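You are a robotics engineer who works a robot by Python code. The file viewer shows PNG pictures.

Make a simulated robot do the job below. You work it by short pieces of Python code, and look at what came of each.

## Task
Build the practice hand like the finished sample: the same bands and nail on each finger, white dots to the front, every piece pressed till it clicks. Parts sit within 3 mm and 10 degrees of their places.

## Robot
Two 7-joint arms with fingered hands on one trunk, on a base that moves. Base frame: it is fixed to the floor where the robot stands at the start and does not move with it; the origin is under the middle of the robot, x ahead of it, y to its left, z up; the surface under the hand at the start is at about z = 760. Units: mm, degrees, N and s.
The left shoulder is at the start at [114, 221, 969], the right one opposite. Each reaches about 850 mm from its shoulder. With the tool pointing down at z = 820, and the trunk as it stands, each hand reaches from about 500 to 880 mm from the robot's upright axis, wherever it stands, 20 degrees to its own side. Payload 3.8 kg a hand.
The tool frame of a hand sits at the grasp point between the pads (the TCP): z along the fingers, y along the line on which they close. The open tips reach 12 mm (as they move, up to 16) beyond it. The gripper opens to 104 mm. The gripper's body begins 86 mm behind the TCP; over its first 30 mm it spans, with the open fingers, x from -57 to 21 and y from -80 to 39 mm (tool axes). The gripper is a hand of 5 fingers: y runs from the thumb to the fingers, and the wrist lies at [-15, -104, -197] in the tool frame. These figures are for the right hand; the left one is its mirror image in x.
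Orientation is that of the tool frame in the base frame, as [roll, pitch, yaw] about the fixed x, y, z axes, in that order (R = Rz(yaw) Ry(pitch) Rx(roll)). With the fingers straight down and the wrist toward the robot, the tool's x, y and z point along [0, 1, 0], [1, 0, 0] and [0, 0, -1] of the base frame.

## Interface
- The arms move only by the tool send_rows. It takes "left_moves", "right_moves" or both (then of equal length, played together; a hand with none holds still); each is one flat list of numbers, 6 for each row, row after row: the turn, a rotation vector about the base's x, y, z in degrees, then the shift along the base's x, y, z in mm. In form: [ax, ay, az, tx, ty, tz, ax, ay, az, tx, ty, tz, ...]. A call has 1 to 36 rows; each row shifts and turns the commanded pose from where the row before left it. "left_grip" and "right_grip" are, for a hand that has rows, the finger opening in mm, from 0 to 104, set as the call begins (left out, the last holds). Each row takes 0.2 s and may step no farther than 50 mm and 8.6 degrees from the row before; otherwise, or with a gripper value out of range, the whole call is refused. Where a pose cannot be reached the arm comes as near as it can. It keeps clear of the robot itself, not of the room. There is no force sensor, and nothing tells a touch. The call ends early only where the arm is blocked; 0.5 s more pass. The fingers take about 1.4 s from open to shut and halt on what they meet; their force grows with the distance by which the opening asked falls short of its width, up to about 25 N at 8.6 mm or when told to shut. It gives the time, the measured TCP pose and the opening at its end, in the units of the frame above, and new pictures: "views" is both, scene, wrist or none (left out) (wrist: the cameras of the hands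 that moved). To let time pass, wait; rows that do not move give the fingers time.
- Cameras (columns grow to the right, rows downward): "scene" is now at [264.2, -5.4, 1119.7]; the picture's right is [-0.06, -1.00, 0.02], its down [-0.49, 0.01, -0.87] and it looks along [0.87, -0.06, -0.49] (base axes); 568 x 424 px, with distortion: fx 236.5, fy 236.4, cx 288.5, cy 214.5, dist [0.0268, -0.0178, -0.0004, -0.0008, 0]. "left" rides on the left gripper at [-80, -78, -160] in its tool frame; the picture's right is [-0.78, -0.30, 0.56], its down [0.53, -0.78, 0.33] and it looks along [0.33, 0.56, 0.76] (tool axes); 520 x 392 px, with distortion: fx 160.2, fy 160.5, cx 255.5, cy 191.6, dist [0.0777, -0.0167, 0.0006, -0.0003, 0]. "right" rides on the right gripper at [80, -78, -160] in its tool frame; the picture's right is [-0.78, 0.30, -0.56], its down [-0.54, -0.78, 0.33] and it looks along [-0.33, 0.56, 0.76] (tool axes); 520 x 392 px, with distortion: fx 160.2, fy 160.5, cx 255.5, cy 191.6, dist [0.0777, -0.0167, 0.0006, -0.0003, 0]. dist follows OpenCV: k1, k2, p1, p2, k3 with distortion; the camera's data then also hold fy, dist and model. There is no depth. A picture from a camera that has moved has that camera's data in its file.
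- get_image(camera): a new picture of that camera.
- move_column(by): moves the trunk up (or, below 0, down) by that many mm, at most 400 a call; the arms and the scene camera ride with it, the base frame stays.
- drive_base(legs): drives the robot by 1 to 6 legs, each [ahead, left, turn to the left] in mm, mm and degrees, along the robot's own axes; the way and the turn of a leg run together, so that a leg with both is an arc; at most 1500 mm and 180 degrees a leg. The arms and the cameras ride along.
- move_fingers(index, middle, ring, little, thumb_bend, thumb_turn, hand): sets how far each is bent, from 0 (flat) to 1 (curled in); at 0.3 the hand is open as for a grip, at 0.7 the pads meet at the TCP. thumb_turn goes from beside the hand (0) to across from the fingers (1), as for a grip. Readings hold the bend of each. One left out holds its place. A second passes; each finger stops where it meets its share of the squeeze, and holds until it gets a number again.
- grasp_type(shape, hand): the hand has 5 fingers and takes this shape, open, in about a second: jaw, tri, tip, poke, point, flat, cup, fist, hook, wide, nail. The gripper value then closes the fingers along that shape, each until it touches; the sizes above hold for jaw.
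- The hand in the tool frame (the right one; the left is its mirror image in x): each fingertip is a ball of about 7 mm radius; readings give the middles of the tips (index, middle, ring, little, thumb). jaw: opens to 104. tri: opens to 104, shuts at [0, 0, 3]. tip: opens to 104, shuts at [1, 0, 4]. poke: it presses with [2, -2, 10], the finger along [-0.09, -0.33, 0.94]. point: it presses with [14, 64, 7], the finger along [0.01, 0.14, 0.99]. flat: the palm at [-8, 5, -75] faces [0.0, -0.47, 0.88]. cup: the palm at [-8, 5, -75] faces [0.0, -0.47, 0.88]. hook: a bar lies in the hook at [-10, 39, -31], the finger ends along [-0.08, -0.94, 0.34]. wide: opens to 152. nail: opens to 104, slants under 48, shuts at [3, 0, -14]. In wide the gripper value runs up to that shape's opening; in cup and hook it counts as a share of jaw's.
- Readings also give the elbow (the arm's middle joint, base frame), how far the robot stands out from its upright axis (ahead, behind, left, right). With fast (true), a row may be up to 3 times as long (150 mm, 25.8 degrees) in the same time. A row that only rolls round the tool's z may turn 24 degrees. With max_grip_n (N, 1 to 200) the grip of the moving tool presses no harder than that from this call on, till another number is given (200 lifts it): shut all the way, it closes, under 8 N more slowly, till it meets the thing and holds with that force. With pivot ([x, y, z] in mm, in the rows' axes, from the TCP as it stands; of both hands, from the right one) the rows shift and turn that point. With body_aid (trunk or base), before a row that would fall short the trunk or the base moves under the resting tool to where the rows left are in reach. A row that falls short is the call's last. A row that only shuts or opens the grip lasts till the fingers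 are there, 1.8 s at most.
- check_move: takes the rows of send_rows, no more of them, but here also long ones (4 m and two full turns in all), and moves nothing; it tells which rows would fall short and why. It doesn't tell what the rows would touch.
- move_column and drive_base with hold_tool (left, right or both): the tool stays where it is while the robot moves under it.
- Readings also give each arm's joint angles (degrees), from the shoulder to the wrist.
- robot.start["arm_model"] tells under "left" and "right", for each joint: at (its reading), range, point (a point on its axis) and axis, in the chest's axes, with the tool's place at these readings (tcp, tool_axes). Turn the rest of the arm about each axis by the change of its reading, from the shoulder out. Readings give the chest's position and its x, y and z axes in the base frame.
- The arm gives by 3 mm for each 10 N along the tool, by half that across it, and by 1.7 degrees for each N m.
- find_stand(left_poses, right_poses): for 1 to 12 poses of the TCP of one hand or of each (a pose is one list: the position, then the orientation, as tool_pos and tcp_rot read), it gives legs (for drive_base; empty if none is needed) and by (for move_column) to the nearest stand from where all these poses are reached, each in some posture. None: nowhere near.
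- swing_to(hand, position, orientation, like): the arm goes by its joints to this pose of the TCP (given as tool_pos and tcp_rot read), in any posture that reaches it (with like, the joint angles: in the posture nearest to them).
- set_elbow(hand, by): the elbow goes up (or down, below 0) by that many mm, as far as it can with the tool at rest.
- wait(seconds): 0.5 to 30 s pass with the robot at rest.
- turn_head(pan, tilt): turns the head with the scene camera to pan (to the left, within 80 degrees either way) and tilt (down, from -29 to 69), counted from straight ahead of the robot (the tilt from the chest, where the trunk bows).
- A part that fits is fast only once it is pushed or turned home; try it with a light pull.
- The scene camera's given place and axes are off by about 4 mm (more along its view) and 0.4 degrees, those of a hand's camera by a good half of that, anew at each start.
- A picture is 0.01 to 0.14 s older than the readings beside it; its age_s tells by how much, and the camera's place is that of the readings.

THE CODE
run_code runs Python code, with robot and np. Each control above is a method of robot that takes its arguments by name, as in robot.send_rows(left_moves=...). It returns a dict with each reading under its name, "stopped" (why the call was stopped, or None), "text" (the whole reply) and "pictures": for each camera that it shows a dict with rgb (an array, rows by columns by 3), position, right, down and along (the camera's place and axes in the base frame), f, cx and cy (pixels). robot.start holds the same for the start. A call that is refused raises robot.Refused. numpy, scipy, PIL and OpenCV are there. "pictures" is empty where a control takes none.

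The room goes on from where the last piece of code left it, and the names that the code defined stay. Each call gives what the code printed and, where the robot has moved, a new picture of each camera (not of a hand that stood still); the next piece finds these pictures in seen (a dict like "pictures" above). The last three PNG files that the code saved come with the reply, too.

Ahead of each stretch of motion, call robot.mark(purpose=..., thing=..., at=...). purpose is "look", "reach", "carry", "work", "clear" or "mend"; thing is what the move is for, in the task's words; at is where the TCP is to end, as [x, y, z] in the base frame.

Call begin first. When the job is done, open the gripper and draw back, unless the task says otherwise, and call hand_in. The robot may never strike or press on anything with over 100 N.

Request:
begin()

```text
The code runs in /workdir/runs/start0.
clock: 0.0
left_tool_pos: [424.3, 419.1, 1147.7]
left_tcp_rot: [180.0, 0.0, 90.0]
left_opening: 103.6
left_shape: jaw
left_bend: [0.3, 0.3, 0.3, 0.3, 0.3, 0.97]
left_fingertips: [[-6.1, 58.5, 3.8], [11.0, 59.4, 3.4], [27.7, 60.0, -0.3], [42.8, 56.3, -19.5], [0.2, -58.7, 2.4]]
left_joint angles: [39.4, 115.0, 29.8, 90.8, 113.8, -97.7, 12.9]
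left_elbow: [98.7, 478.5, 1106.8]
right_tool_pos: [608.4, -1.4, 1163.7]
right_tcp_rot: [-179.9, 0.0, 90.0]
right_opening: 103.7
right_shape: jaw
right_bend: [0.3, 0.3, 0.3, 0.3, 0.3, 0.97]
right_fingertips: [[5.7, 57.9, 3.2], [-11.3, 59.1, 4.2], [-28.3, 58.9, 0.2], [-42.8, 57.5, -18.4], [-0.8, -59.4, 1.9]]
right_joint angles: [146.8, 3.6, -67.9, 48.7, -106.2, 105.1, -137.4]
right_elbow: [347.1, -211.9, 1151.3]
trunk travel left (down, up): [-75.0, 381.0]
robot x, y, heading: [-2.2, 3.0, -0.0]
stands out: [684.0, 316.0, 549.0, 302.0]
chest position: [77.7, 1.4, 983.9]
chest axes: [[0.9295, 0.0, -0.3689], [0.0, 1.0, -0.0001], [0.3689, 0.0001, 0.9295]]
head pan, tilt: [-3.4, 7.8]
at 0 s; pictures: scene, right, left
```

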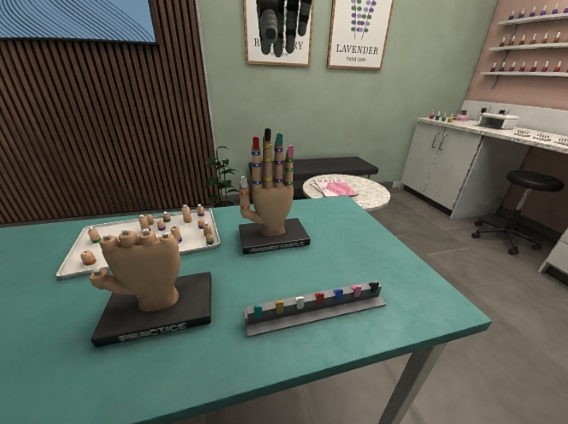

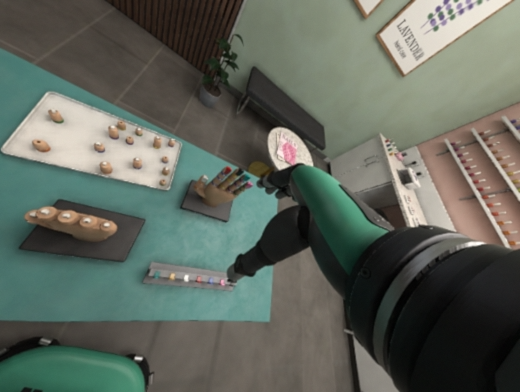

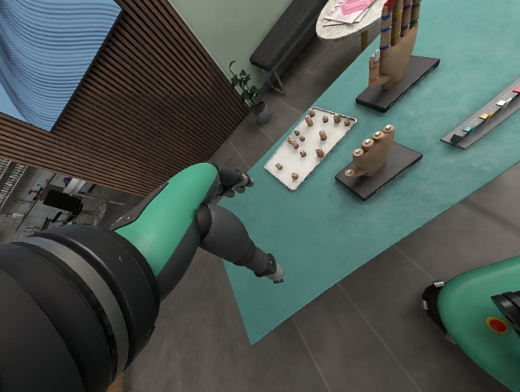

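```python
import numpy as np, cv2, json
from PIL import Image
print(robot.start.keys())
P=robot.start['pictures']
for k,v in P.items():
    print(k,{a:(b if a!='rgb' else b.shape) for a,b in v.items()})
print(robot.start['arm_model'])
def crop(p,box,s,name):
    im=Image.fromarray(p['rgb']).crop(box)
    im=im.resize((im.width*s,im.height*s),Image.BICUBIC)
    im.save(name)
crop(P['scene'],(40,180,240,350),6,'a.png')
crop(P['scene'],(210,115,330,265),8,'b.png')
crop(P['scene'],(230,265,400,345),7,'c.png')
```

```text
dict_keys(['stopped', 'text', 'clock', 'left_tool_pos', 'left_tcp_rot', 'left_opening', 'left_shape', 'left_bend', 'left_fingertips', 'left_joint angles', 'left_elbow', 'right_tool_pos', 'right_tcp_rot', 'right_opening', 'right_shape', 'right_bend', 'right_fingertips', 'right_joint angles', 'right_elbow', 'trunk travel left (down, up)', 'robot x, y, heading', 'stands out', 'chest position', 'chest axes', 'head pan, tilt', 'pictures', 'arm_model'])
scene {'position': array([ 264.2,   -5.4, 1119.7]), 'right': array([-0.0551, -0.9982,  0.022 ]), 'down': array([-0.4909,  0.0079, -0.8712]), 'along': array([ 0.8694, -0.0588, -0.4905]), 'f': 236.5, 'cx': 288.5, 'cy': 214.5, 'fy': 236.4, 'dist': array([ 0.0268, -0.0178, -0.0004, -0.0008,  0.    ]), 'model': 'radial', 'age_s': 0.036, 'rgb': (424, 568, 3)}
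right {'position': array([ 529. ,   78.5, 1324. ]), 'right': array([ 0.2978, -0.7749,  0.5576]), 'down': array([-0.7763, -0.5365, -0.3311]), 'along': array([ 0.5557, -0.3343, -0.7613]), 'f': 160.2, 'cx': 255.5, 'cy': 191.6, 'fy': 160.5, 'dist': array([ 0.0777, -0.0167,  0.0006, -0.0003,  0.    ]), 'model': 'radial', 'age_s': 0.022, 'rgb': (392, 520, 3)}
left {'position': array([ 346.5,  337.9, 1307.6]), 'right': array([-0.2954, -0.7766, -0.5563]), 'down': array([-0.7775,  0.5338, -0.3324]), 'along': array([ 0.5552,  0.3344, -0.7615]), 'f': 160.2, 'cx': 255.5, 'cy': 191.6, 'fy': 160.5, 'dist': array([ 0.0777, -0.0167,  0.0006, -0.0003,  0.    ]), 'model': 'radial', 'age_s': 0.043, 'rgb': (392, 520, 3)}
{'left': {'at': [39.36, 115.0, 29.78, 90.75, 113.85, -97.66, 12.92], 'range': [[-66.0, 170.0], [-23.0, 147.0], [-147.0, 147.0], [2.0, 144.0], [-164.0, 164.0], [-115.0, 115.0], [-172.0, 172.0]], 'point': [[39.6, 152.0, 0.2], [39.6, 221.0, 0.2], [16.1, 300.4, 28.8], [-27.3, 479.4, 122.2], [5.7, 482.8, 226.1], [92.4, 433.4, 425.5], [139.4, 433.4, 396.9]], 'axis': [[0.0, -1.0, -0.0001], [0.7729, 0.0, 0.6345], [0.2682, -0.9062, -0.3268], [0.8829, 0.3669, -0.2929], [-0.3888, 0.2218, -0.8942], [-0.1163, -0.9746, -0.1912], [-0.854, -0.0001, 0.5203]], 'slides': [False, False, False, False, False, False, False], 'tcp': [262.2, 418.4, 280.7], 'tool_axes': [[0.0, 1.0, 0.0002], [0.9295, 0.0, 0.3689], [0.3689, 0.0002, -0.9295]]}, 'right': {'at': [146.84, 3.58, -67.9, 48.67, -106.24, 105.12, -137.43], 'range': [[-66.0, 170.0], [-23.0, 147.0], [-147.0, 147.0], [2.0, 144.0], [-164.0, 164.0], [-115.0, 115.0], [-172.0, 172.0]], 'point': [[39.6, -152.2, 0.1], [39.6, -221.2, 0.1], [87.4, -226.7, 73.3], [190.6, -212.1, 251.7], [223.7, -163.0, 343.2], [256.6, -17.4, 508.9], [303.5, -17.4, 480.3]],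 'axis': [[0.0, -1.0, -0.0001], [0.8373, 0.0001, -0.5467], [0.5456, -0.0625, 0.8357], [-0.7886, -0.3756, 0.4868], [0.1475, 0.6531, 0.7428], [-0.3526, 0.7364, -0.5774], [0.8536, 0.0002, -0.5209]], 'slides': [False, False, False, False, False, False, False], 'tcp': [426.3, -2.3, 364.0], 'tool_axes': [[-0.0002, 1.0, 0.0], [0.9297, 0.0002, 0.3683], [0.3683, 0.0001, -0.9297]]}}
at 0 s; pictures: a.png, b.png, c.png
```

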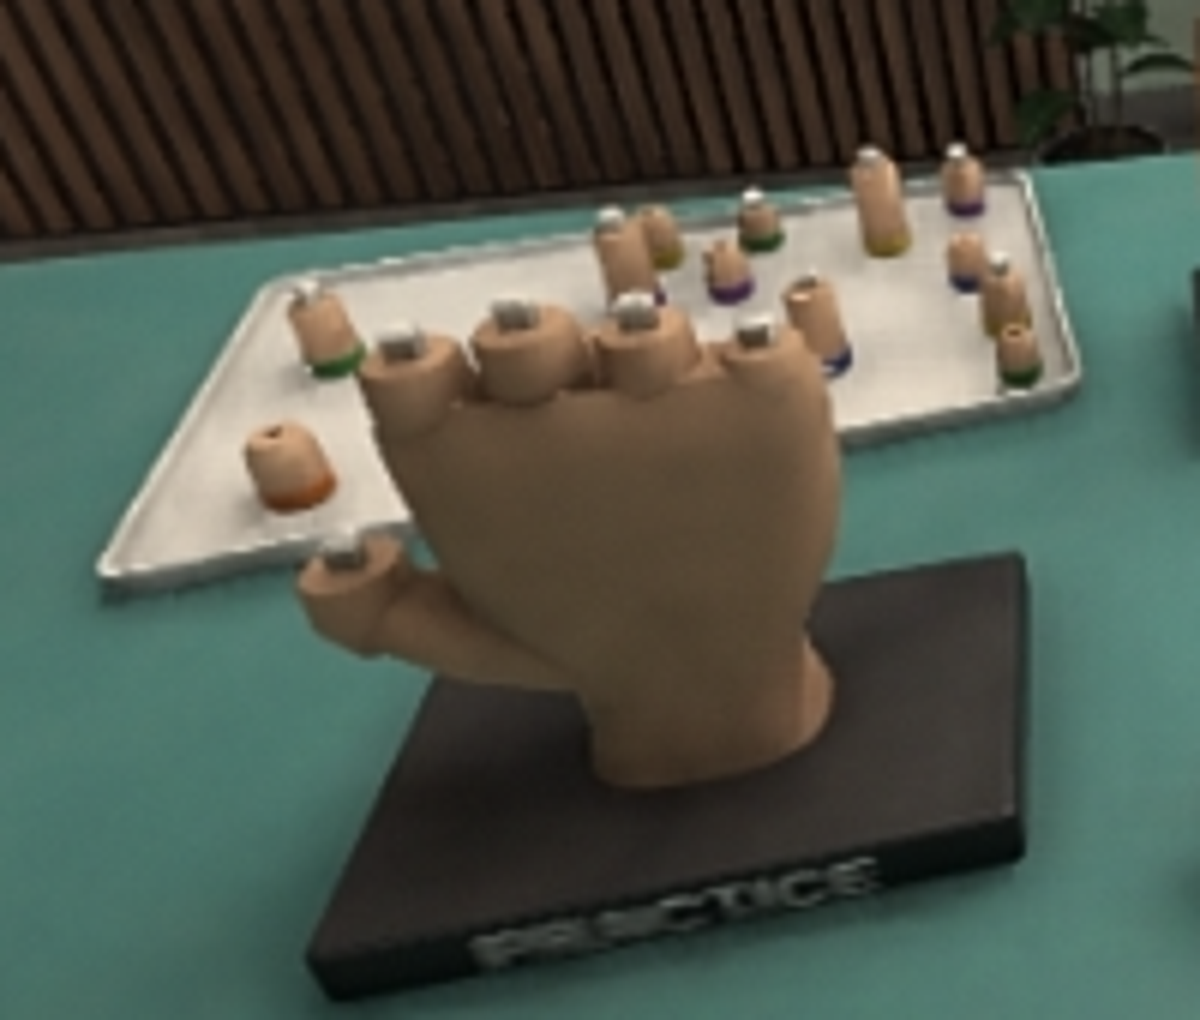

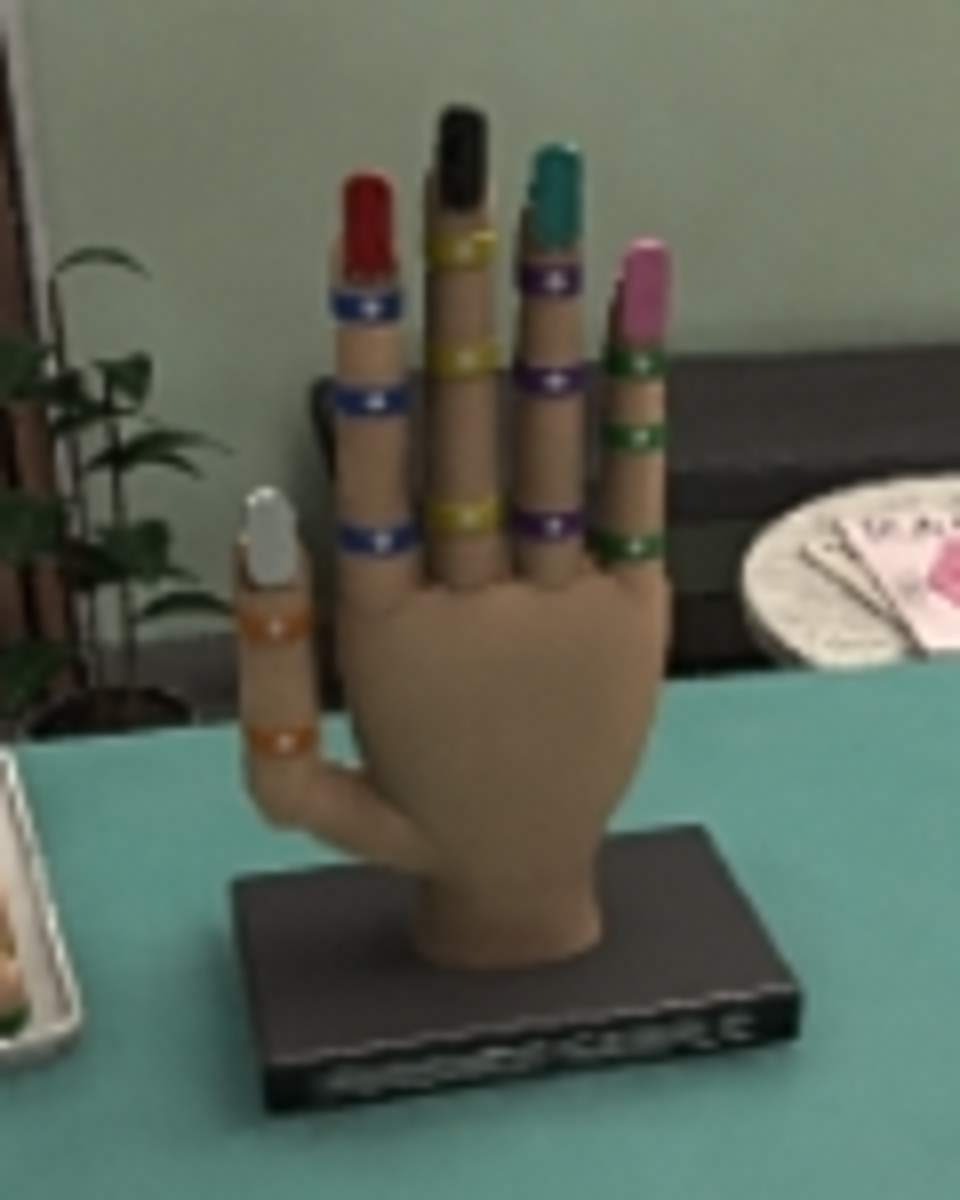

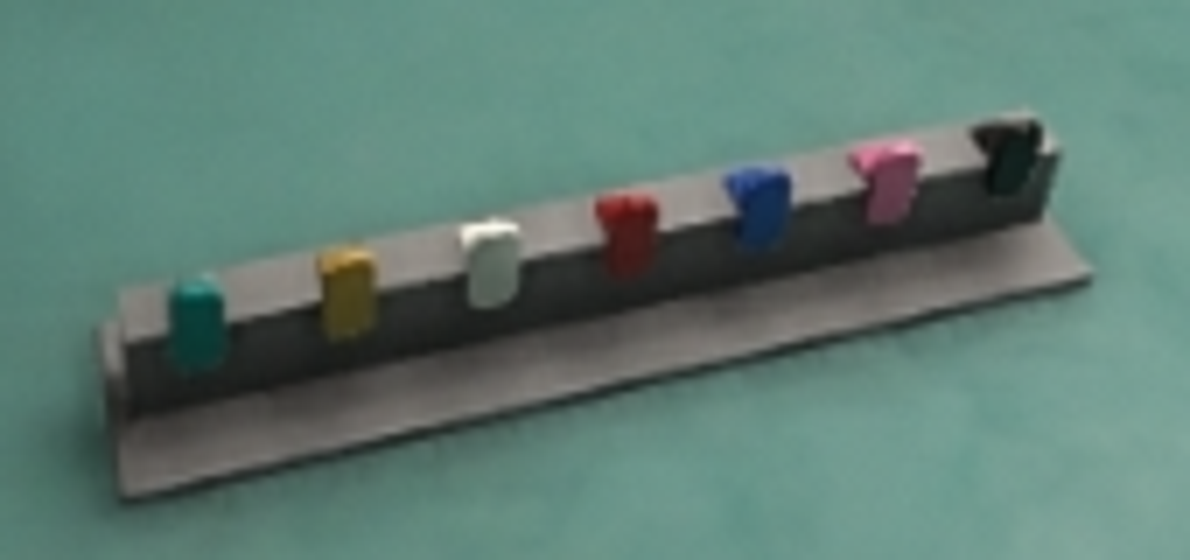

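```python
crop(P['right'],(0,80,200,270),6,'a.png')
crop(P['left'],(255,90,430,210),7,'b.png')
crop(P['right'],(130,150,270,300),7,'c.png')
import time
```

```text
at 0 s; pictures: a.png, b.png, c.png
```

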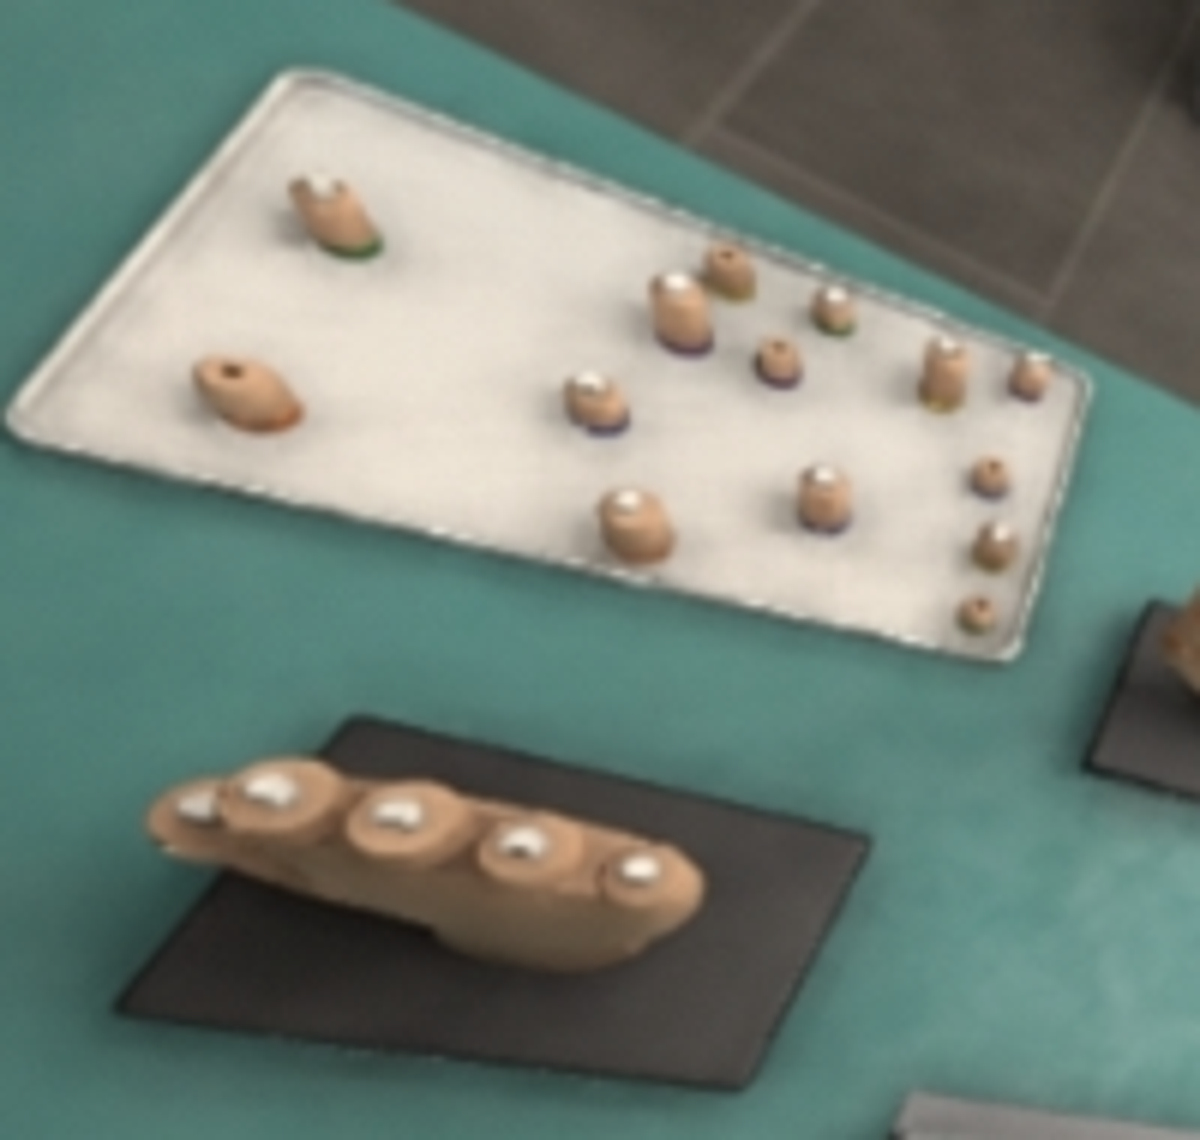

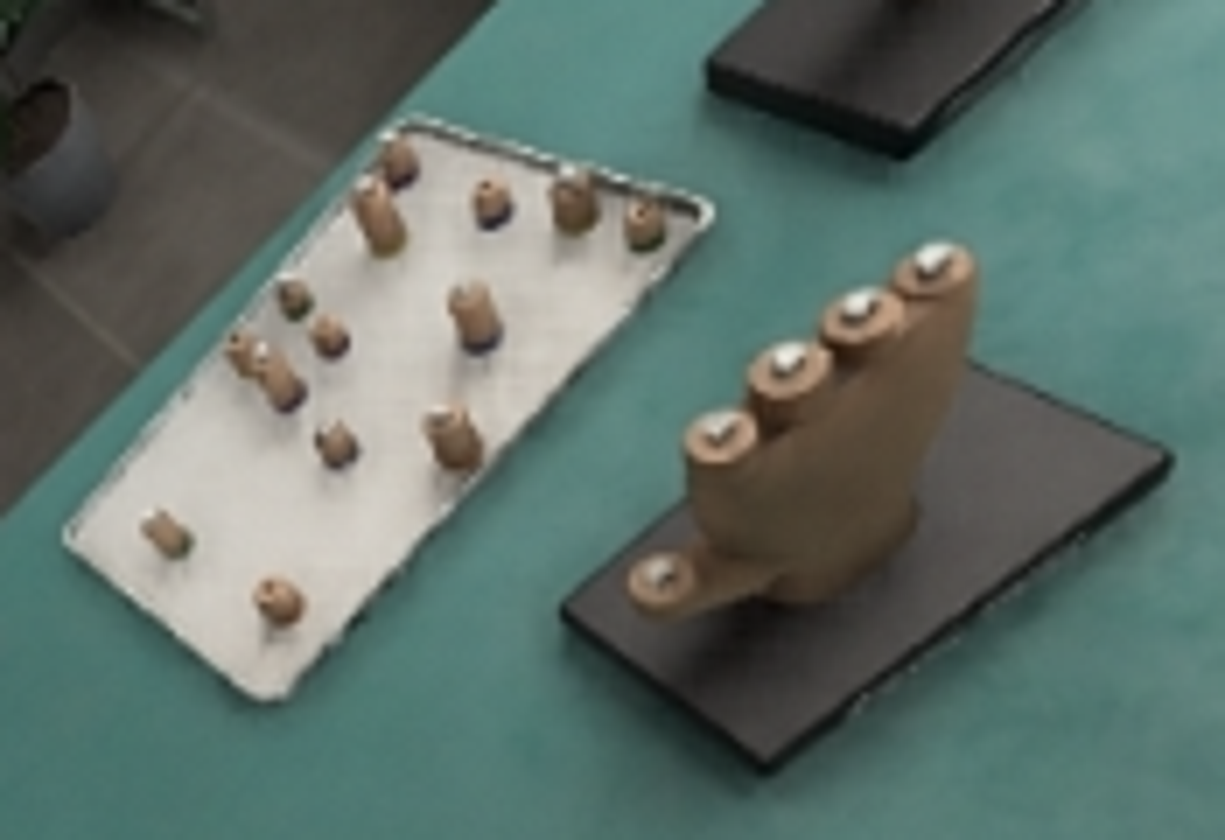

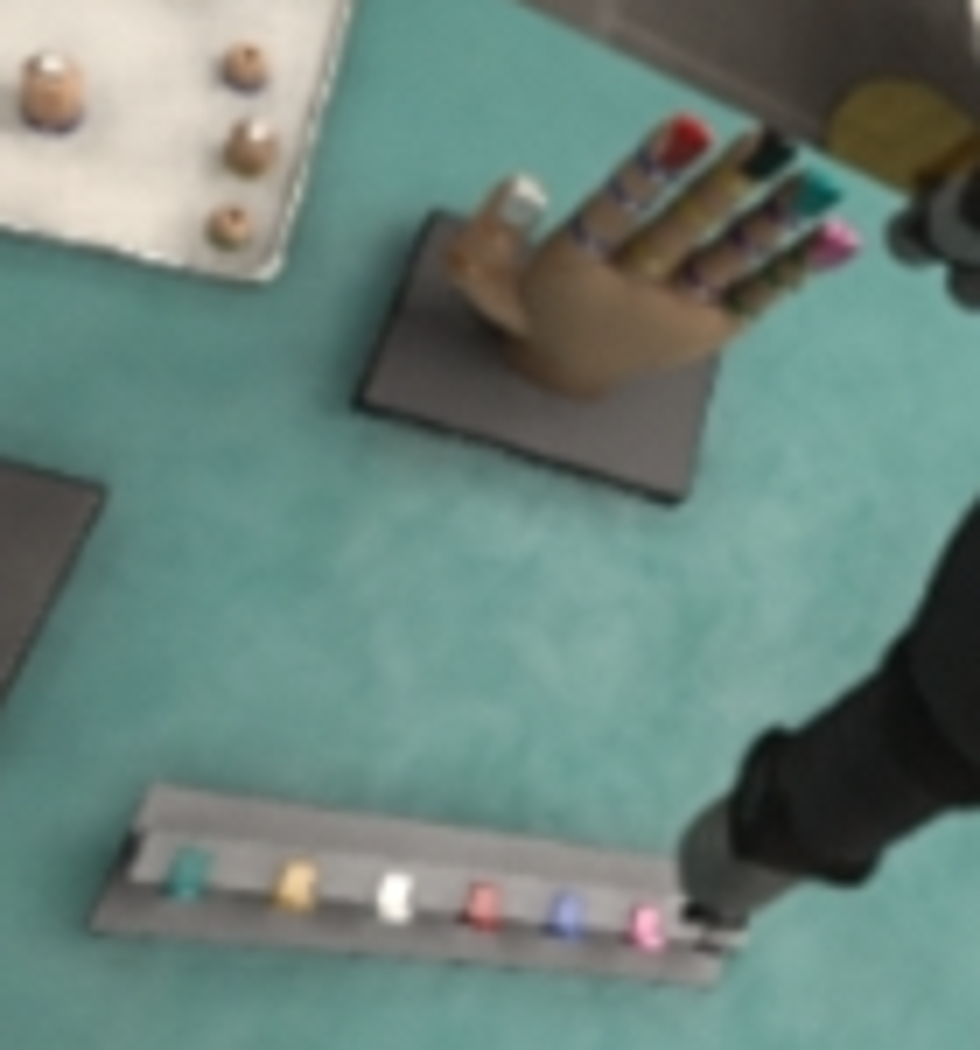

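```python
lib = r'''
import numpy as np, cv2
from PIL import Image, ImageDraw
from scipy.spatial.transform import Rotation as Rot
def K(p): return np.array([[p['f'],0,p['cx']],[0,p['fy'],p['cy']],[0,0,1.]])
def Rc(p):
    R=np.array([p['right'],p['down'],p['along']],float)
    u,s,vt=np.linalg.svd(R); return u@vt
def ray(p,uv):
    uv=np.array(uv,float).reshape(-1,1,2)
    n=cv2.undistortPointsIter(uv,K(p),np.array(p['dist'],float),None,None,(3,60,1e-10)).reshape(-1,2)
    d=np.c_[n,np.ones(len(n))]@Rc(p)
    d/=np.linalg.norm(d,axis=1)[:,None]
    return d[0] if len(d)==1 else d
def proj(p,X):
    X=np.array(X,float); one=X.ndim==1; X=X.reshape(-1,3)
    c=(X-p['position'])@Rc(p).T
    x=c[:,0]/c[:,2]; y=c[:,1]/c[:,2]; r2=x*x+y*y
    k1,k2,p1,p2,k3=p['dist']
    f=1+k1*r2+k2*r2*r2+k3*r2**3
    xd=x*f+2*p1*x*y+p2*(r2+2*x*x); yd=y*f+p1*(r2+2*y*y)+2*p2*x*y
    o=np.c_[p['f']*xd+p['cx'],p['fy']*yd+p['cy']]
    return o[0] if one else o
def onz(p,uv,z):
    d=ray(p,uv); return p['position']+d*((z-p['position'][2])/d[2])
def tri(obs):
    A=np.zeros((3,3));b=np.zeros(3)
    for p,uv in obs:
        d=ray(p,uv);M=np.eye(3)-np.outer(d,d);A+=M;b+=M@p['position']
    X=np.linalg.solve(A,b)
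    return X,[np.round(proj(p,X)-uv,1) for p,uv in obs]
def crop(p,box,s,name=None,gamma=1.0):
    a=p['rgb']
    if gamma!=1: a=255*(np.asarray(a,float)/255)**gamma
    im=Image.fromarray(np.clip(a,0,255).astype(np.uint8)).crop(box)
    im=im.resize((im.width*s,im.height*s),Image.BICUBIC)
    if name: im.save(name)
    return im
def uncrop(xy,box,s): return np.array([(xy[0]+.5)/s-.5+box[0],(xy[1]+.5)/s-.5+box[1]])
def RM(rpy): return Rot.from_euler('xyz',rpy,degrees=True).as_matrix()
def RPY(R): return Rot.from_matrix(R).as_euler('xyz',degrees=True)
def RV(v): return Rot.from_rotvec(np.array(v,float),degrees=True).as_matrix()
'''
open('lib.py','w').write(lib); exec(lib)
np.set_printoptions(precision=1,suppress=True,linewidth=160)
S=lambda x,y:(P['scene'],uncrop((x,y),(40,180),6))
Rr=lambda x,y:(P['right'],uncrop((x,y),(0,80),6))
L=lambda x,y:(P['left'],uncrop((x,y),(255,90),7))
for n,o in {'thumb':[S(343,540),Rr(200,805),L(660,570)],'index':[S(400,333),Rr(270,790),L(718,425)],'mid':[S(513,303),Rr(397,812),L(788,355)],'ring':[S(635,300),Rr(520,840),L(858,303)],'little':[S(755,320),Rr(637,867),L(932,257)],
 'baseFL':[S(308,958),Rr(118,1005),L(765,765)],'baseFR':[S(1022,815),Rr(745,1085),L(1170,455)],'baseBR':[S(1022,553),Rr(870,838)],
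 'o3':[S(274,432),Rr(232,371),L(268,592)],'g1':[S(305,285),Rr(320,183),L(150,517)],'p1':[S(610,213),Rr(675,282),L(260,350)],'y3':[S(650,208),Rr(727,255),L(238,340)],
 'g2':[S(752,192),Rr(835,295),L(290,283)],'p3':[S(724,245),Rr(778,352),L(325,323)],'y1':[S(868,152),Rr(948,345),L(366,183)],'p2':[S(957,148),Rr(1035,360),L(392,137)],
 'b3':[S(963,237),Rr(990,466),L(487,187)],'y2':[S(998,258),Rr(1000,532),L(570,172)],'g3':[S(1016,331),Rr(979,604),L(641,207)],'b1':[S(808,280),Rr(823,475),L(462,288)],
 'b2':[Rr(588,382),L(328,427)],'o1':[Rr(625,500),L(441,413)],
 'trayFL':[S(100,572),Rr(10,420),L(270,700)],'trayFR':[S(1078,380),Rr(1015,655),L(712,210)],'trayBR':[S(1025,175),Rr(1090,378),L(405,118)],'trayBL':[S(268,285),Rr(290,70),L(65,537)]}.items():
    print(n,*tri(o))
for n,xy in {'teal':(197,282),'white':(490,225),'red':(628,200),'pink':(890,147),'black':(1012,122)}.items():
    print(n,onz(P['scene'],uncrop(xy,(230,265),7),795))
for xy in [(120,497),(1092,277)]: print(onz(P['scene'],uncrop(xy,(230,265),7),762))
for xy in [(270,1110),(800,1035)]: print(onz(P['scene'],uncrop(xy,(210,115),8),760))
for uv in [(490,324),(150,424),(352,197),(0,226),(330,370)]: print(onz(P['scene'],uv,760))
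```

```text
thumb [553.  261.3 863.1] [array([1.1, 0.3]), array([-1.9, -1.4]), array([ 1., -0.])]
index [559.  231.4 921.7] [array([1.2, 0.2]), array([-1.7, -1.8]), array([1.3, 0.1])]
mid [564.2 206.9 927. ] [array([ 1.3, -0.1]), array([-1.5, -1.5]), array([1.2, 0.3])]
ring [569.3 183.  923.5] [array([0.7, 0.3]), array([-1. , -1.5]), array([ 1.4, -0.1])]
little [574.6 158.7 914.1] [array([0.8, 0.1]), array([-0.9, -1.2]), array([1.2, 0. ])]
baseFL [497.8 265.7 777.3] [array([1.6, 0.1]), array([-2.1, -0.8]), array([ 0.7, -0.1])]
baseFR [533.1 102.5 775.8] [array([0.4, 0.2]), array([-0.5, -0.9]), array([ 1.2, -0.1])]
baseBR [632.  123.5 781.7] [array([ 0.8, -0.2]), array([-0.7, -0.1])]
o3 [689.9 393.3 791.3] [array([1.2, 0.6]), array([-2.6, -2.1]), array([ 0.8, -0.1])]
g1 [768.5 427.1 803.7] [array([1.6, 0.4]), array([-3. , -2.8]), array([0.9, 0.1])]
p1 [809.8 328.8 813.4] [array([1.1, 0. ]), array([-1.6, -2.3]), array([1.1, 0.4])]
y3 [847.9 335.1 793.5] [array([0.9, 0.4]), array([-1.4, -1.9]), array([0.8, 0. ])]
g2 [860.5 295.  794. ] [array([1. , 0.5]), array([-1.5, -1.4]), array([ 0.5, -0.3])]
p3 [818.7 292.4 791. ] [array([0.7, 0.3]), array([-1.2, -1.9]), array([1., 0.])]
y1 [859.  238.5 816.9] [array([ 1., -0.]), array([-1. , -1.4]), array([0.7, 0.2])]
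p2 [892.7 210.5 801. ] [array([0.9, 0.2]), array([-1. , -1.3]), array([ 0.7, -0.1])]
b3 [826.5 192.6 790.6] [array([ 0.7, -0. ]), array([-0.7, -1.3]), array([0.9, 0.2])]
y2 [790.3 166.7 801.5] [array([ 0.8, -0.1]), array([-0.8, -1.3]), array([1. , 0.2])]
g3 [756.2 153.7 787.8] [array([ 0.7, -0.3]), array([-0.5, -1.3]), array([1.1, 0.4])]
b1 [766.4 235.6 806.5] [array([ 0.6, -0.1]), array([-0.6, -1.3]), array([0.9, 0.4])]
b2 [756.2 323.3 791.3] [array([-0.2, -1.2]), array([0.7, 0.3])]
o1 [713.9 277.4 800.7] [array([-0.1, -1.2]), array([0.9, 0.3])]
trayFL [644.  424.6 771.6] [array([ 2. , -0.1]), array([-2.7, -1.5]), array([0.5, 0.2])]
trayFR [747.6 128.4 768. ] [array([ 1.1, -0. ]), array([-1.1, -1. ]), array([ 0.8, -0.1])]
trayBR [929.7 191.4 768. ] [array([ 0.8, -0.3]), array([-0.7, -1.5]), array([1. , 0.5])]
trayBL [821.3 487.2 772.5] [array([ 1.4, -0.1]), array([-2.2, -2.6]), array([0.9, 0.4])]
teal [535.6  23.5 795. ]
white [549.9 -47.5 795. ]
red [556.6 -83.1 795. ]
pink [ 572.  -155.1  795. ]
black [ 579.8 -190.7  795. ]
[504.2  40.5 762. ]
[ 556.4 -210.1  762. ]
[715.3  69.5 760. ]
[748.3 -93.8 760. ]
[ 510.3 -376.3  760. ]
[397.3 144.  760. ]
[1026.8 -285.3  760. ]
[850.2 736.5 760. ]
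[448. -83. 760.]
at 0 s; pictures: none, as the robot has not moved
```

```python
def avg(cam,n=8):
    ims=[]
    for i in range(n):
        r=robot.get_image(camera=cam); p=r['pictures'][cam]; ims.append(p['rgb'].astype(np.float32))
    q=dict(p); q['rgb']=np.mean(ims,0); q['sd']=np.std(ims,0).mean(); q['read']={k:v for k,v in r.items() if k not in('pictures','text')}
    return q
t=time.time()
A0={c:avg(c,12) for c in ['scene','left','right']}
print(time.time()-t,[A0[c]['sd'] for c in A0]); print(A0['scene']['read'])
crop(A0['scene'],(125,195,230,255),12,'a.png',0.8)
crop(A0['scene'],(75,215,185,290),12,'b.png',0.8)
crop(A0['right'],(20,100,190,240),8,'c.png',1.2)
```

```text
11.721850156784058 [np.float32(0.7281865), np.float32(3.8880548), np.float32(2.9679914)]
{'stopped': None, 'taken': ''}
at 0 s; pictures: a.png, b.png, c.png
```

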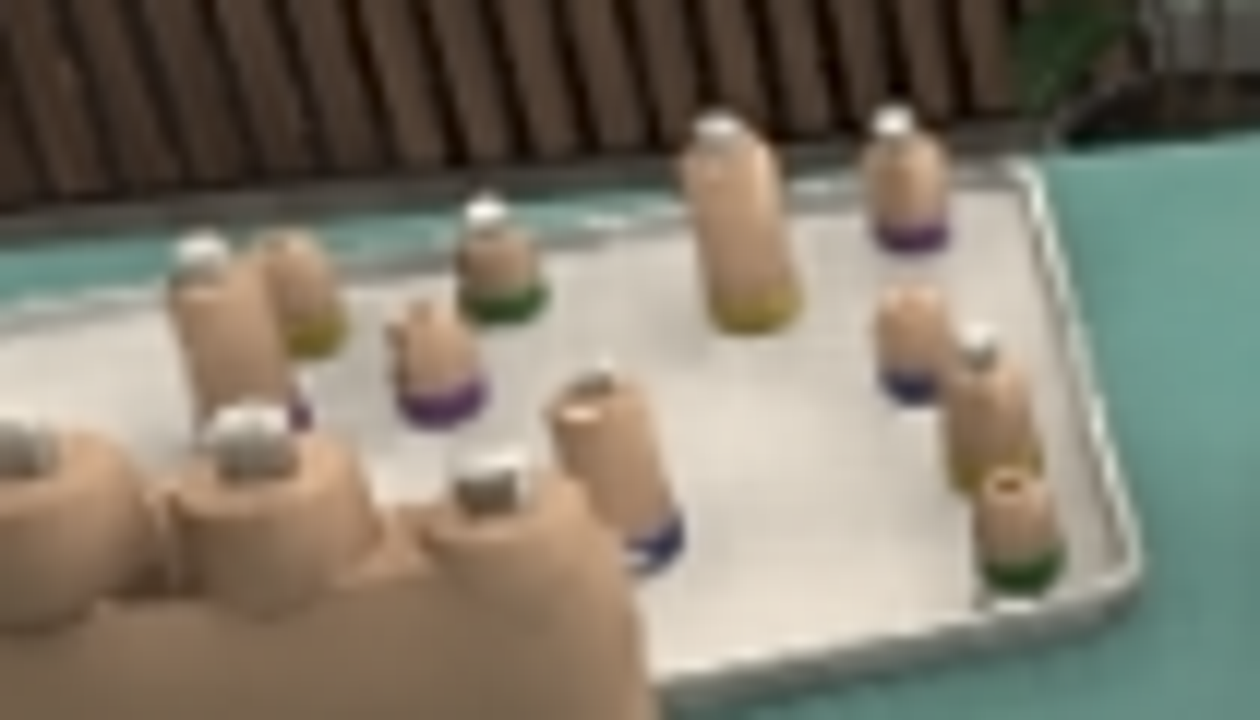

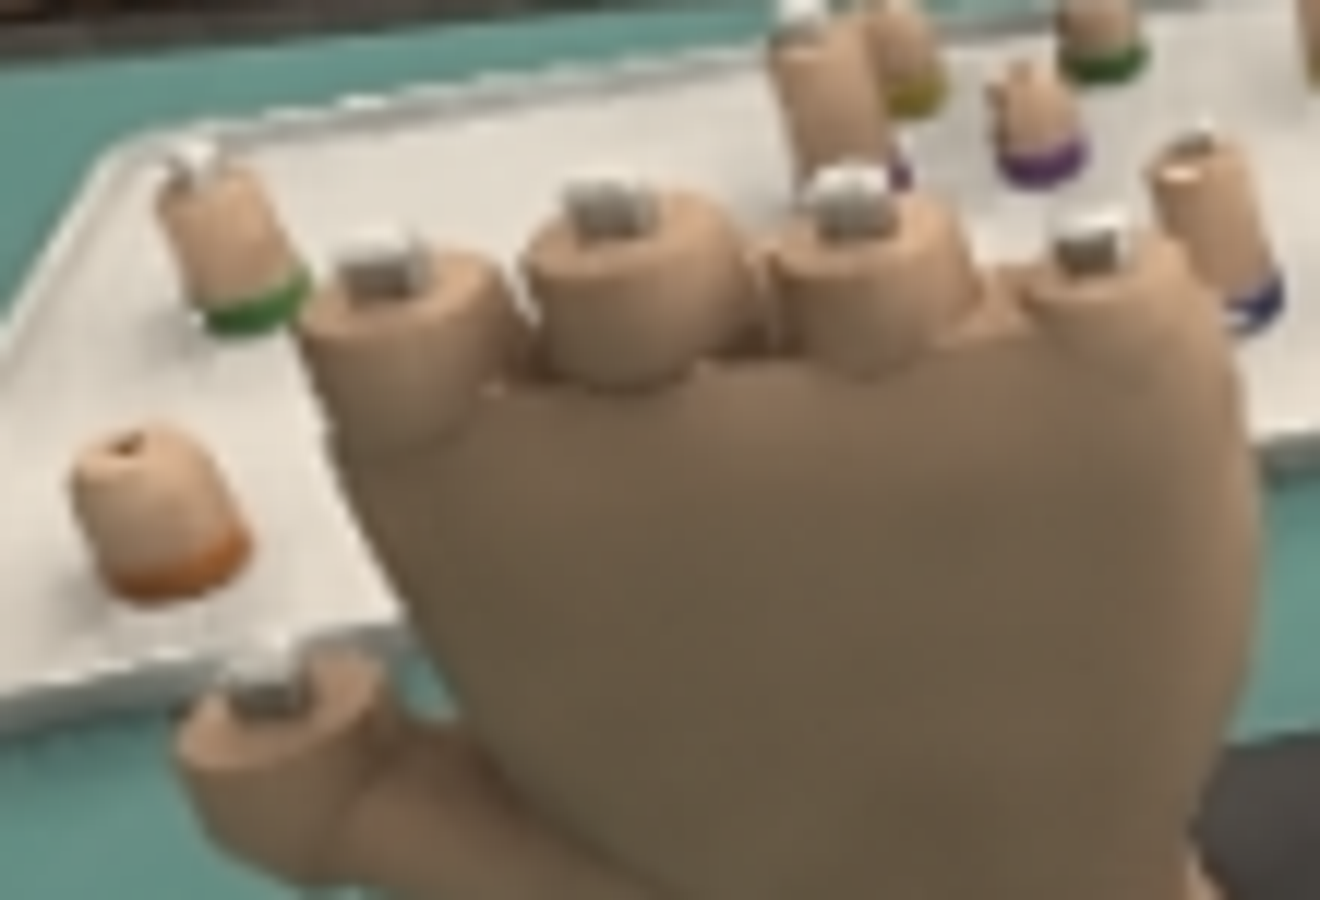

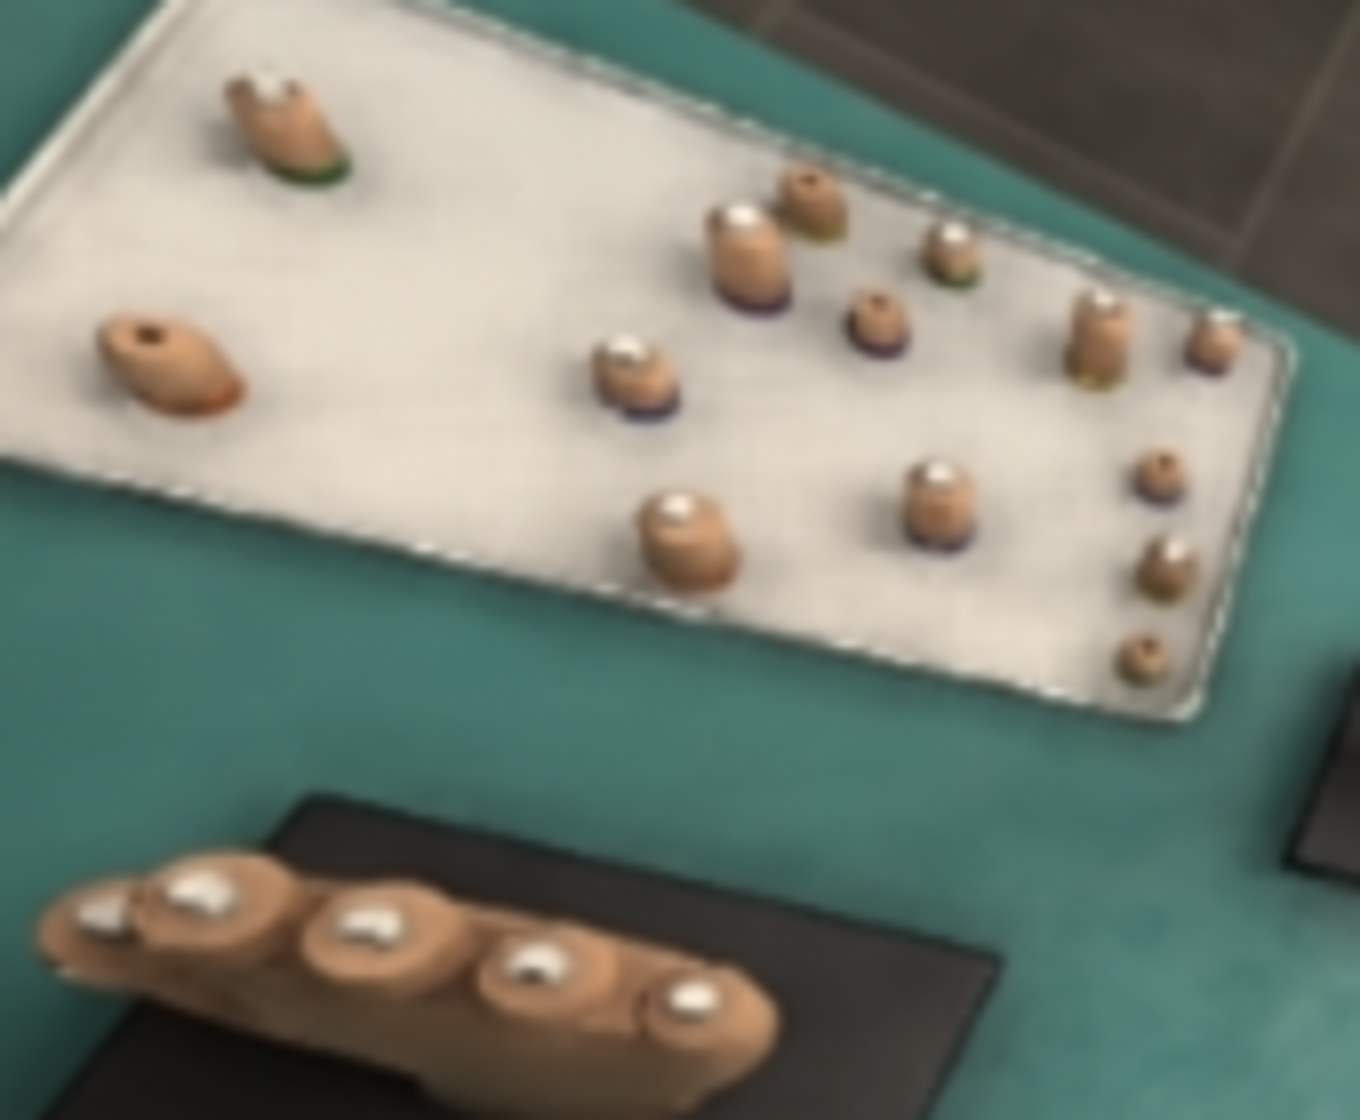

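```python
lib2 = r'''
from scipy.optimize import least_squares
AM=robot.start['arm_model']
def rodr(a,t):
    c,s=np.cos(t),np.sin(t);x,y,z=a;C=1-c
    return np.array([[c+x*x*C,x*y*C-z*s,x*z*C+y*s],[y*x*C+z*s,c+y*y*C,y*z*C-x*s],[z*x*C-y*s,z*y*C+x*s,c+z*z*C]])
_M={h:dict(at=np.array(AM[h]['at']),rng=np.array(AM[h]['range']),pt=np.array(AM[h]['point']),ax=np.array(AM[h]['axis'])/np.linalg.norm(AM[h]['axis'],axis=1)[:,None],tcp=np.array(AM[h]['tcp']),R=Rot.from_matrix(np.array(AM[h]['tool_axes']).T).as_matrix()) for h in AM}
def fk(h,q,ch):
    m=_M[h];R=ch[1].copy();t=ch[0].copy();pts=[];axs=[]
    for i in range(7):
        p=R@m['pt'][i]+t;a=R@m['ax'][i];pts.append(p);axs.append(a)
        Q=rodr(a,np.radians(q[i]-m['at'][i]));R=Q@R;t=Q@(t-p)+p
    return R@m['tcp']+t,R@m['R'],np.array(pts),np.array(axs)
def ik(h,pos,R,ch,q0,it=80,margin=3):
    m=_M[h];q=np.array(q0,float);lo=m['rng'][:,0]+margin;hi=m['rng'][:,1]-margin
    for k in range(it):
        p,Rr_,pts,axs=fk(h,q,ch)
        e=np.r_[pos-p,200*Rot.from_matrix(R@Rr_.T).as_rotvec()]
        if np.linalg.norm(e)<0.3: break
        J=np.vstack([np.cross(axs,p-pts).T,200*axs.T])
        for rep in range(3):
            dq=J.T@np.linalg.solve(J@J.T+100*np.eye(6),e)
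            bad=((q<=lo+1e-6)&(dq<0))|((q>=hi-1e-6)&(dq>0))
            if not bad.any(): break
            J[:,bad]=0
        dq=np.degrees(dq);dq*=min(1,15/(np.abs(dq).max()+1e-9))
        q=np.clip(q+dq,lo,hi)
    return q,np.linalg.norm(e),pts
def chest(r): return (np.array(r['chest position'],float),Rot.from_matrix(np.array(r['chest axes']).T).as_matrix())
def down(a):
    # tool z straight down, tool y (thumb to fingers) at heading a
    return RM([180,0,90+a])
'''
open('lib2.py','w').write(lib2); exec(lib2)
ch0=chest(robot.start)
for h in AM:
    p,R,pts,axs=fk(h,AM[h]['at'],ch0); print(p,RPY(R),pts)
PC={'o1':(714,277,795),'o3':(690,393,785),'b1':(766,236,800),'b2':(756,323,785),'b3':(826,193,783),'y1':(859,238,805),'y2':(790,167,790),'y3':(848,335,785),'p1':(810,329,800),'p2':(893,210,790),'p3':(819,292,785),'g1':(768,427,795),'g2':(860,295,785),'g3':(756,154,780),
'thumb':(553,261,890),'idx1':(559,231,950),'mid3':(564,207,1020),'lit1':(575,159,940)}
def yawrange(h,pos,ch,a0=0):
    seeds={'left':[[40,60,0,90,0,-60,0],[60,40,-30,80,90,-90,0],AM['left']['at']],'right':[[40,60,0,90,0,60,0],[60,40,-30,80,-90,90,0],[39,115,30,90,-113,97,-13]]}[h]
    best=None
    for s in seeds:
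        q,e,_=ik(h,np.array(pos,float),down(a0),ch,s,150)
        if e>1: continue
        out=[]
        for sg in(-1,1):
            a=a0;qq=q
            while abs(a-a0)<220:
                q2,e,_=ik(h,np.array(pos,float),down(a+sg*10),ch,qq,50)
                if e>1:break
                a+=sg*10;qq=q2
            out.append(a)
        if best is None or out[1]-out[0]>best[1]-best[0]:best=out
    return best
for d in [(0,0,0),(150,100,0),(200,100,100)]:
    ch=(ch0[0]+d,ch0[1]); print(d)
    print({n:yawrange('left',p,ch) for n,p in PC.items()})
```

```text
[ 424.9  419.8 1148. ] [-180.   -0.   90.] [[ 114.6  153.4  969.5]
 [ 114.6  222.4  969.5]
 [ 103.3  301.8 1004.7]
 [  97.4  480.8 1107.5]
 [ 166.4  484.2 1191.9]
 [ 320.5  434.8 1345.3]
 [ 353.7  434.8 1301.3]]
[ 608.2   -0.9 1165. ] [-180.    0.   90.] [[ 114.5 -150.8  969.4]
 [ 114.5 -219.8  969.4]
 [ 186.  -225.3 1019.8]
 [ 347.7 -210.7 1147.6]
 [ 412.2 -161.6 1220.4]
 [ 503.9  -16.  1362.3]
 [ 537.   -16.  1318.4]]
(0, 0, 0)
{'o1': [-80, 110], 'o3': [-70, 120], 'b1': [-60, 70], 'b2': [-50, 80], 'b3': [-20, 30], 'y1': None, 'y2': [-50, 50], 'y3': None, 'p1': [-20, 50], 'p2': None, 'p3': [-20, 40], 'g1': [-20, 70], 'g2': None, 'g3': [-70, 70], 'thumb': [-160, 140], 'idx1': [-140, 120], 'mid3': [-120, 80], 'lit1': [-140, 120]}
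(150, 100, 0)
{'o1': [-200, 130], 'o3': [-200, 130], 'b1': [-160, 140], 'b2': [-180, 140], 'b3': [-110, 100], 'y1': [-90, 90], 'y2': [-140, 110], 'y3': [-90, 110], 'p1': [-120, 130], 'p2': [-70, 70], 'p3': [-120, 120], 'g1': [-140, 150], 'g2': [-90, 100], 'g3': [-160, 130], 'thumb': None, 'idx1': [-200, 70], 'mid3': [-160, 40], 'lit1': [-220, 100]}
(200, 100, 100)
{'o1': [-220, 100], 'o3': [-210, 110], 'b1': [-210, 120], 'b2': [-210, 110], 'b3': [-150, 130], 'y1': [-120, 120], 'y2': [-200, 130], 'y3': [-130, 140], 'p1': [-190, 140], 'p2': [-100, 90], 'p3': [-180, 140], 'g1': [-190, 140], 'g2': [-120, 130], 'g3': [-220, 120], 'thumb': None, 'idx1': None, 'mid3': None, 'lit1': None}
at 0 s; pictures: none, as the robot has not moved
```

```python
def pose(p,a): return [float(x) for x in p]+[float(x) for x in RPY(down(a))]
sets={
'basic':[pose(PC['p2'],0),pose(PC['g1'],0),pose(PC['thumb'],12),pose((564,207,1060),12),pose(PC['lit1'],12)],
'wide':[pose(PC['p2'],-70),pose(PC['p2'],70),pose(PC['y3'],-80),pose(PC['y3'],80),pose(PC['thumb'],12),pose((564,207,1060),12),pose(PC['lit1'],12)],
'rev':[pose(PC['p2'],-70),pose(PC['p2'],70),pose(PC['y3'],-80),pose(PC['y3'],80),pose(PC['thumb'],12),pose((564,207,1060),12),pose(PC['lit1'],12),pose(PC['idx1'],-168),pose((564,207,1030),-168)],
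'nails':[pose(PC['p2'],-60),pose(PC['p2'],60),pose(PC['thumb'],12),pose((564,207,1060),12),pose((580,-191,795),12)],
'far':[pose(PC['p2'],180),pose(PC['y3'],180)],
}
for k,v in sets.items():
    try:
        r=robot.find_stand(left_poses=v); print(k,r['text'])
    except Exception as e: print(k,e)
```

```text
basic legs: [[150.0, -150.0, 0.0], [0.0, 0.0, -15.0]]
by: 0.0
wide legs: [[1200.0, 150.0, 0.0], [0.0, 0.0, 90.0]]
by: 200.0
rev legs: [[1200.0, 150.0, 0.0], [0.0, 0.0, 90.0]]
by: 200.0
nails legs: [[150.0, 150.0, 0.0], [0.0, 0.0, -90.0]]
by: 0.0
far legs: [[300.0, 0.0, 0.0], [0.0, 0.0, -30.0]]
by: 0.0
at 0 s; pictures: scene
```

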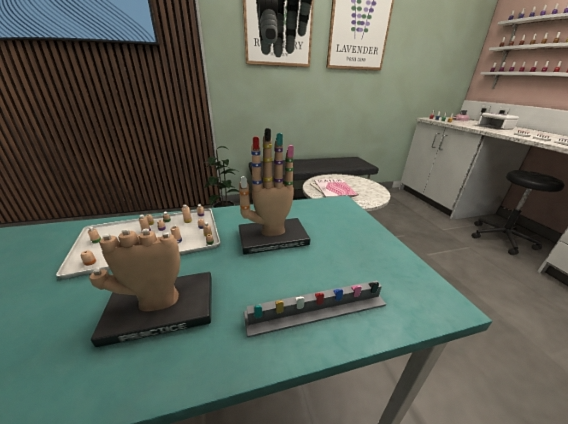

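```python
rng=np.random.default_rng(0)
def stand(a,l,t,up=0):
    Rz=RV([0,0,t]); return (Rz@(ch0[0]-[-2.2,3,0])+[a-2.2,l+3,up],Rz@ch0[1])
seedsL=[AM['left']['at'],[60,70,20,110,100,-90,0],[100,60,-30,110,100,-90,60],[40,60,0,90,0,60,0],[120,20,-60,100,-100,100,-100],[80,90,0,100,60,-60,-90],[80,90,0,100,100,-90,120]]
def feas(h,p,R,ch):
    best=None
    for s in seedsL:
        q,e,pts=ik(h,np.array(p,float),R,ch,s,60)
        if e<1: return q,pts
    return None
t=time.time()
for st in [(100,0,0),(140,0,0),(140,-60,0),(140,-60,-10),(170,-100,0)]:
    ch=stand(*st); print(st)
    for n,p in [('thumb',(553,261,890)),('idx1',(559,231,950)),('mid3',(564,207,1060)),('lit1',(575,159,940)),('p2',PC['p2']),('y3',PC['y3']),('g1',PC['g1']),('b1',PC['b1']),('black',(580,-191,800))]:
        print('  %6s'%n,''.join('#' if feas('left',p,down(a),ch) else '.' for a in range(-180,180,15)))
print(time.time()-t)
```

```text
(100, 0, 0)
   thumb #############.##########
    idx1 .##################.....
    mid3 ...##############.......
    lit1 ####################...#
      p2 .........########.......
      y3 .........##########.....
      g1 .......##############...
      b1 .....################...
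   black ..#############.........
(140, 0, 0)
   thumb ###########.....#####.##
    idx1 ####################....
    mid3 ...##############.......
    lit1 ##################.....#
      p2 ........##########......
      y3 .......#############....
      g1 ......#################.
      b1 ..#####################.
   black .##############.........
(140, -60, 0)
   thumb ############.....#####.#
    idx1 .####################...
    mid3 ....##############......
    lit1 ###################.....
      p2 ........##########......
      y3 ........############....
      g1 .......###############..
      b1 ...####################.
   black #################.....##
(140, -60, -10)
   thumb ###########.......######
    idx1 #############...######..
    mid3 ....##############......
    lit1 ###########....######.#.
      p2 .......#############....
      y3 .......##############...
      g1 .......################.
      b1 ########################
   black ########################
(170, -100, 0)
   thumb ############......####.#
    idx1 ##############.#######..
    mid3 ....##############......
    lit1 ############...######...
      p2 ........############....
      y3 ........#############...
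      g1 ........###############.
      b1 #.######################
   black ########################
30.631126165390015
at 0 s; pictures: none, as the robot has not moved
```

```python
robot.mark(purpose="reach",thing="finger segments on the tray",at=[544,419,1148])
r=robot.drive_base(legs=[[120,0,0]]); print(r['text'])
r=robot.turn_head(pan=35,tilt=14); print(r['text'])
RD=r
A1={c:avg(c,8) for c in ['scene','left','right']}
crop(A1['scene'],(130,110,430,330),5,'a.png',0.8)
```

```text
clock: 2.1
left_tool_pos: [545.0, 418.6, 1147.5]
left_tcp_rot: [-179.9, 0.0, 90.0]
left_opening: 103.6
left_shape: jaw
left_bend: [0.3, 0.3, 0.3, 0.3, 0.3, 0.97]
left_fingertips: [[-6.1, 58.5, 3.8], [11.0, 59.4, 3.4], [27.7, 60.0, -0.3], [42.8, 56.3, -19.5], [0.2, -58.7, 2.4]]
left_joint angles: [39.3, 115.0, 29.8, 90.7, 113.9, -97.7, 12.9]
left_elbow: [218.2, 480.9, 1111.9]
right_tool_pos: [729.0, -0.9, 1163.8]
right_tcp_rot: [-179.9, 0.0, 90.0]
right_opening: 103.7
right_shape: jaw
right_bend: [0.3, 0.3, 0.3, 0.3, 0.3, 0.97]
right_fingertips: [[5.7, 57.9, 3.2], [-11.3, 59.1, 4.2], [-28.3, 58.9, 0.2], [-42.8, 57.5, -18.4], [-0.8, -59.4, 1.9]]
right_joint angles: [146.9, 3.5, -67.9, 48.5, -106.2, 105.1, -137.5]
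right_elbow: [465.7, -212.1, 1146.9]
trunk travel left (down, up): [-75.0, 381.0]
robot x, y, heading: [117.2, -1.4, 0.2]
stands out: [685.0, 350.0, 549.0, 302.0]
chest position: [198.4, -0.2, 982.8]
chest axes: [[0.9292, -0.0001, -0.3695], [0.0, 1.0, -0.0001], [0.3695, 0.0001, 0.9292]]
head pan, tilt: [-3.4, 7.8]
clock: 3.5
left_tool_pos: [545.1, 418.6, 1147.9]
left_tcp_rot: [180.0, 0.0, 90.0]
left_opening: 103.6
left_shape: jaw
left_bend: [0.3, 0.3, 0.3, 0.3, 0.3, 0.97]
left_fingertips: [[-6.1, 58.5, 3.8], [11.0, 59.4, 3.4], [27.7, 60.0, -0.3], [42.8, 56.3, -19.5], [0.2, -58.7, 2.4]]
left_joint angles: [39.3, 115.0, 29.8, 90.7, 113.9, -97.7, 12.9]
left_elbow: [217.6, 479.8, 1105.5]
right_tool_pos: [728.3, -1.6, 1165.7]
right_tcp_rot: [-179.9, 0.0, 90.0]
right_opening: 103.7
right_shape: jaw
right_bend: [0.3, 0.3, 0.3, 0.3, 0.3, 0.97]
right_fingertips: [[5.7, 57.9, 3.2], [-11.3, 59.1, 4.2], [-28.3, 58.9, 0.2], [-42.8, 57.5, -18.4], [-0.8, -59.4, 1.9]]
right_joint angles: [146.9, 3.5, -67.9, 48.6, -106.2, 105.1, -137.5]
right_elbow: [467.2, -214.6, 1147.8]
trunk travel left (down, up): [-75.0, 381.0]
robot x, y, heading: [116.9, -1.4, 0.2]
stands out: [684.0, 350.0, 549.0, 302.0]
chest position: [196.9, 0.6, 983.5]
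chest axes: [[0.9295, 0.0, -0.3689], [0.0, 1.0, -0.0001], [0.3689, 0.0001, 0.9295]]
head pan, tilt: [35.1, 14.0]
at 4 s; pictures: scene, right, left, a.png
```

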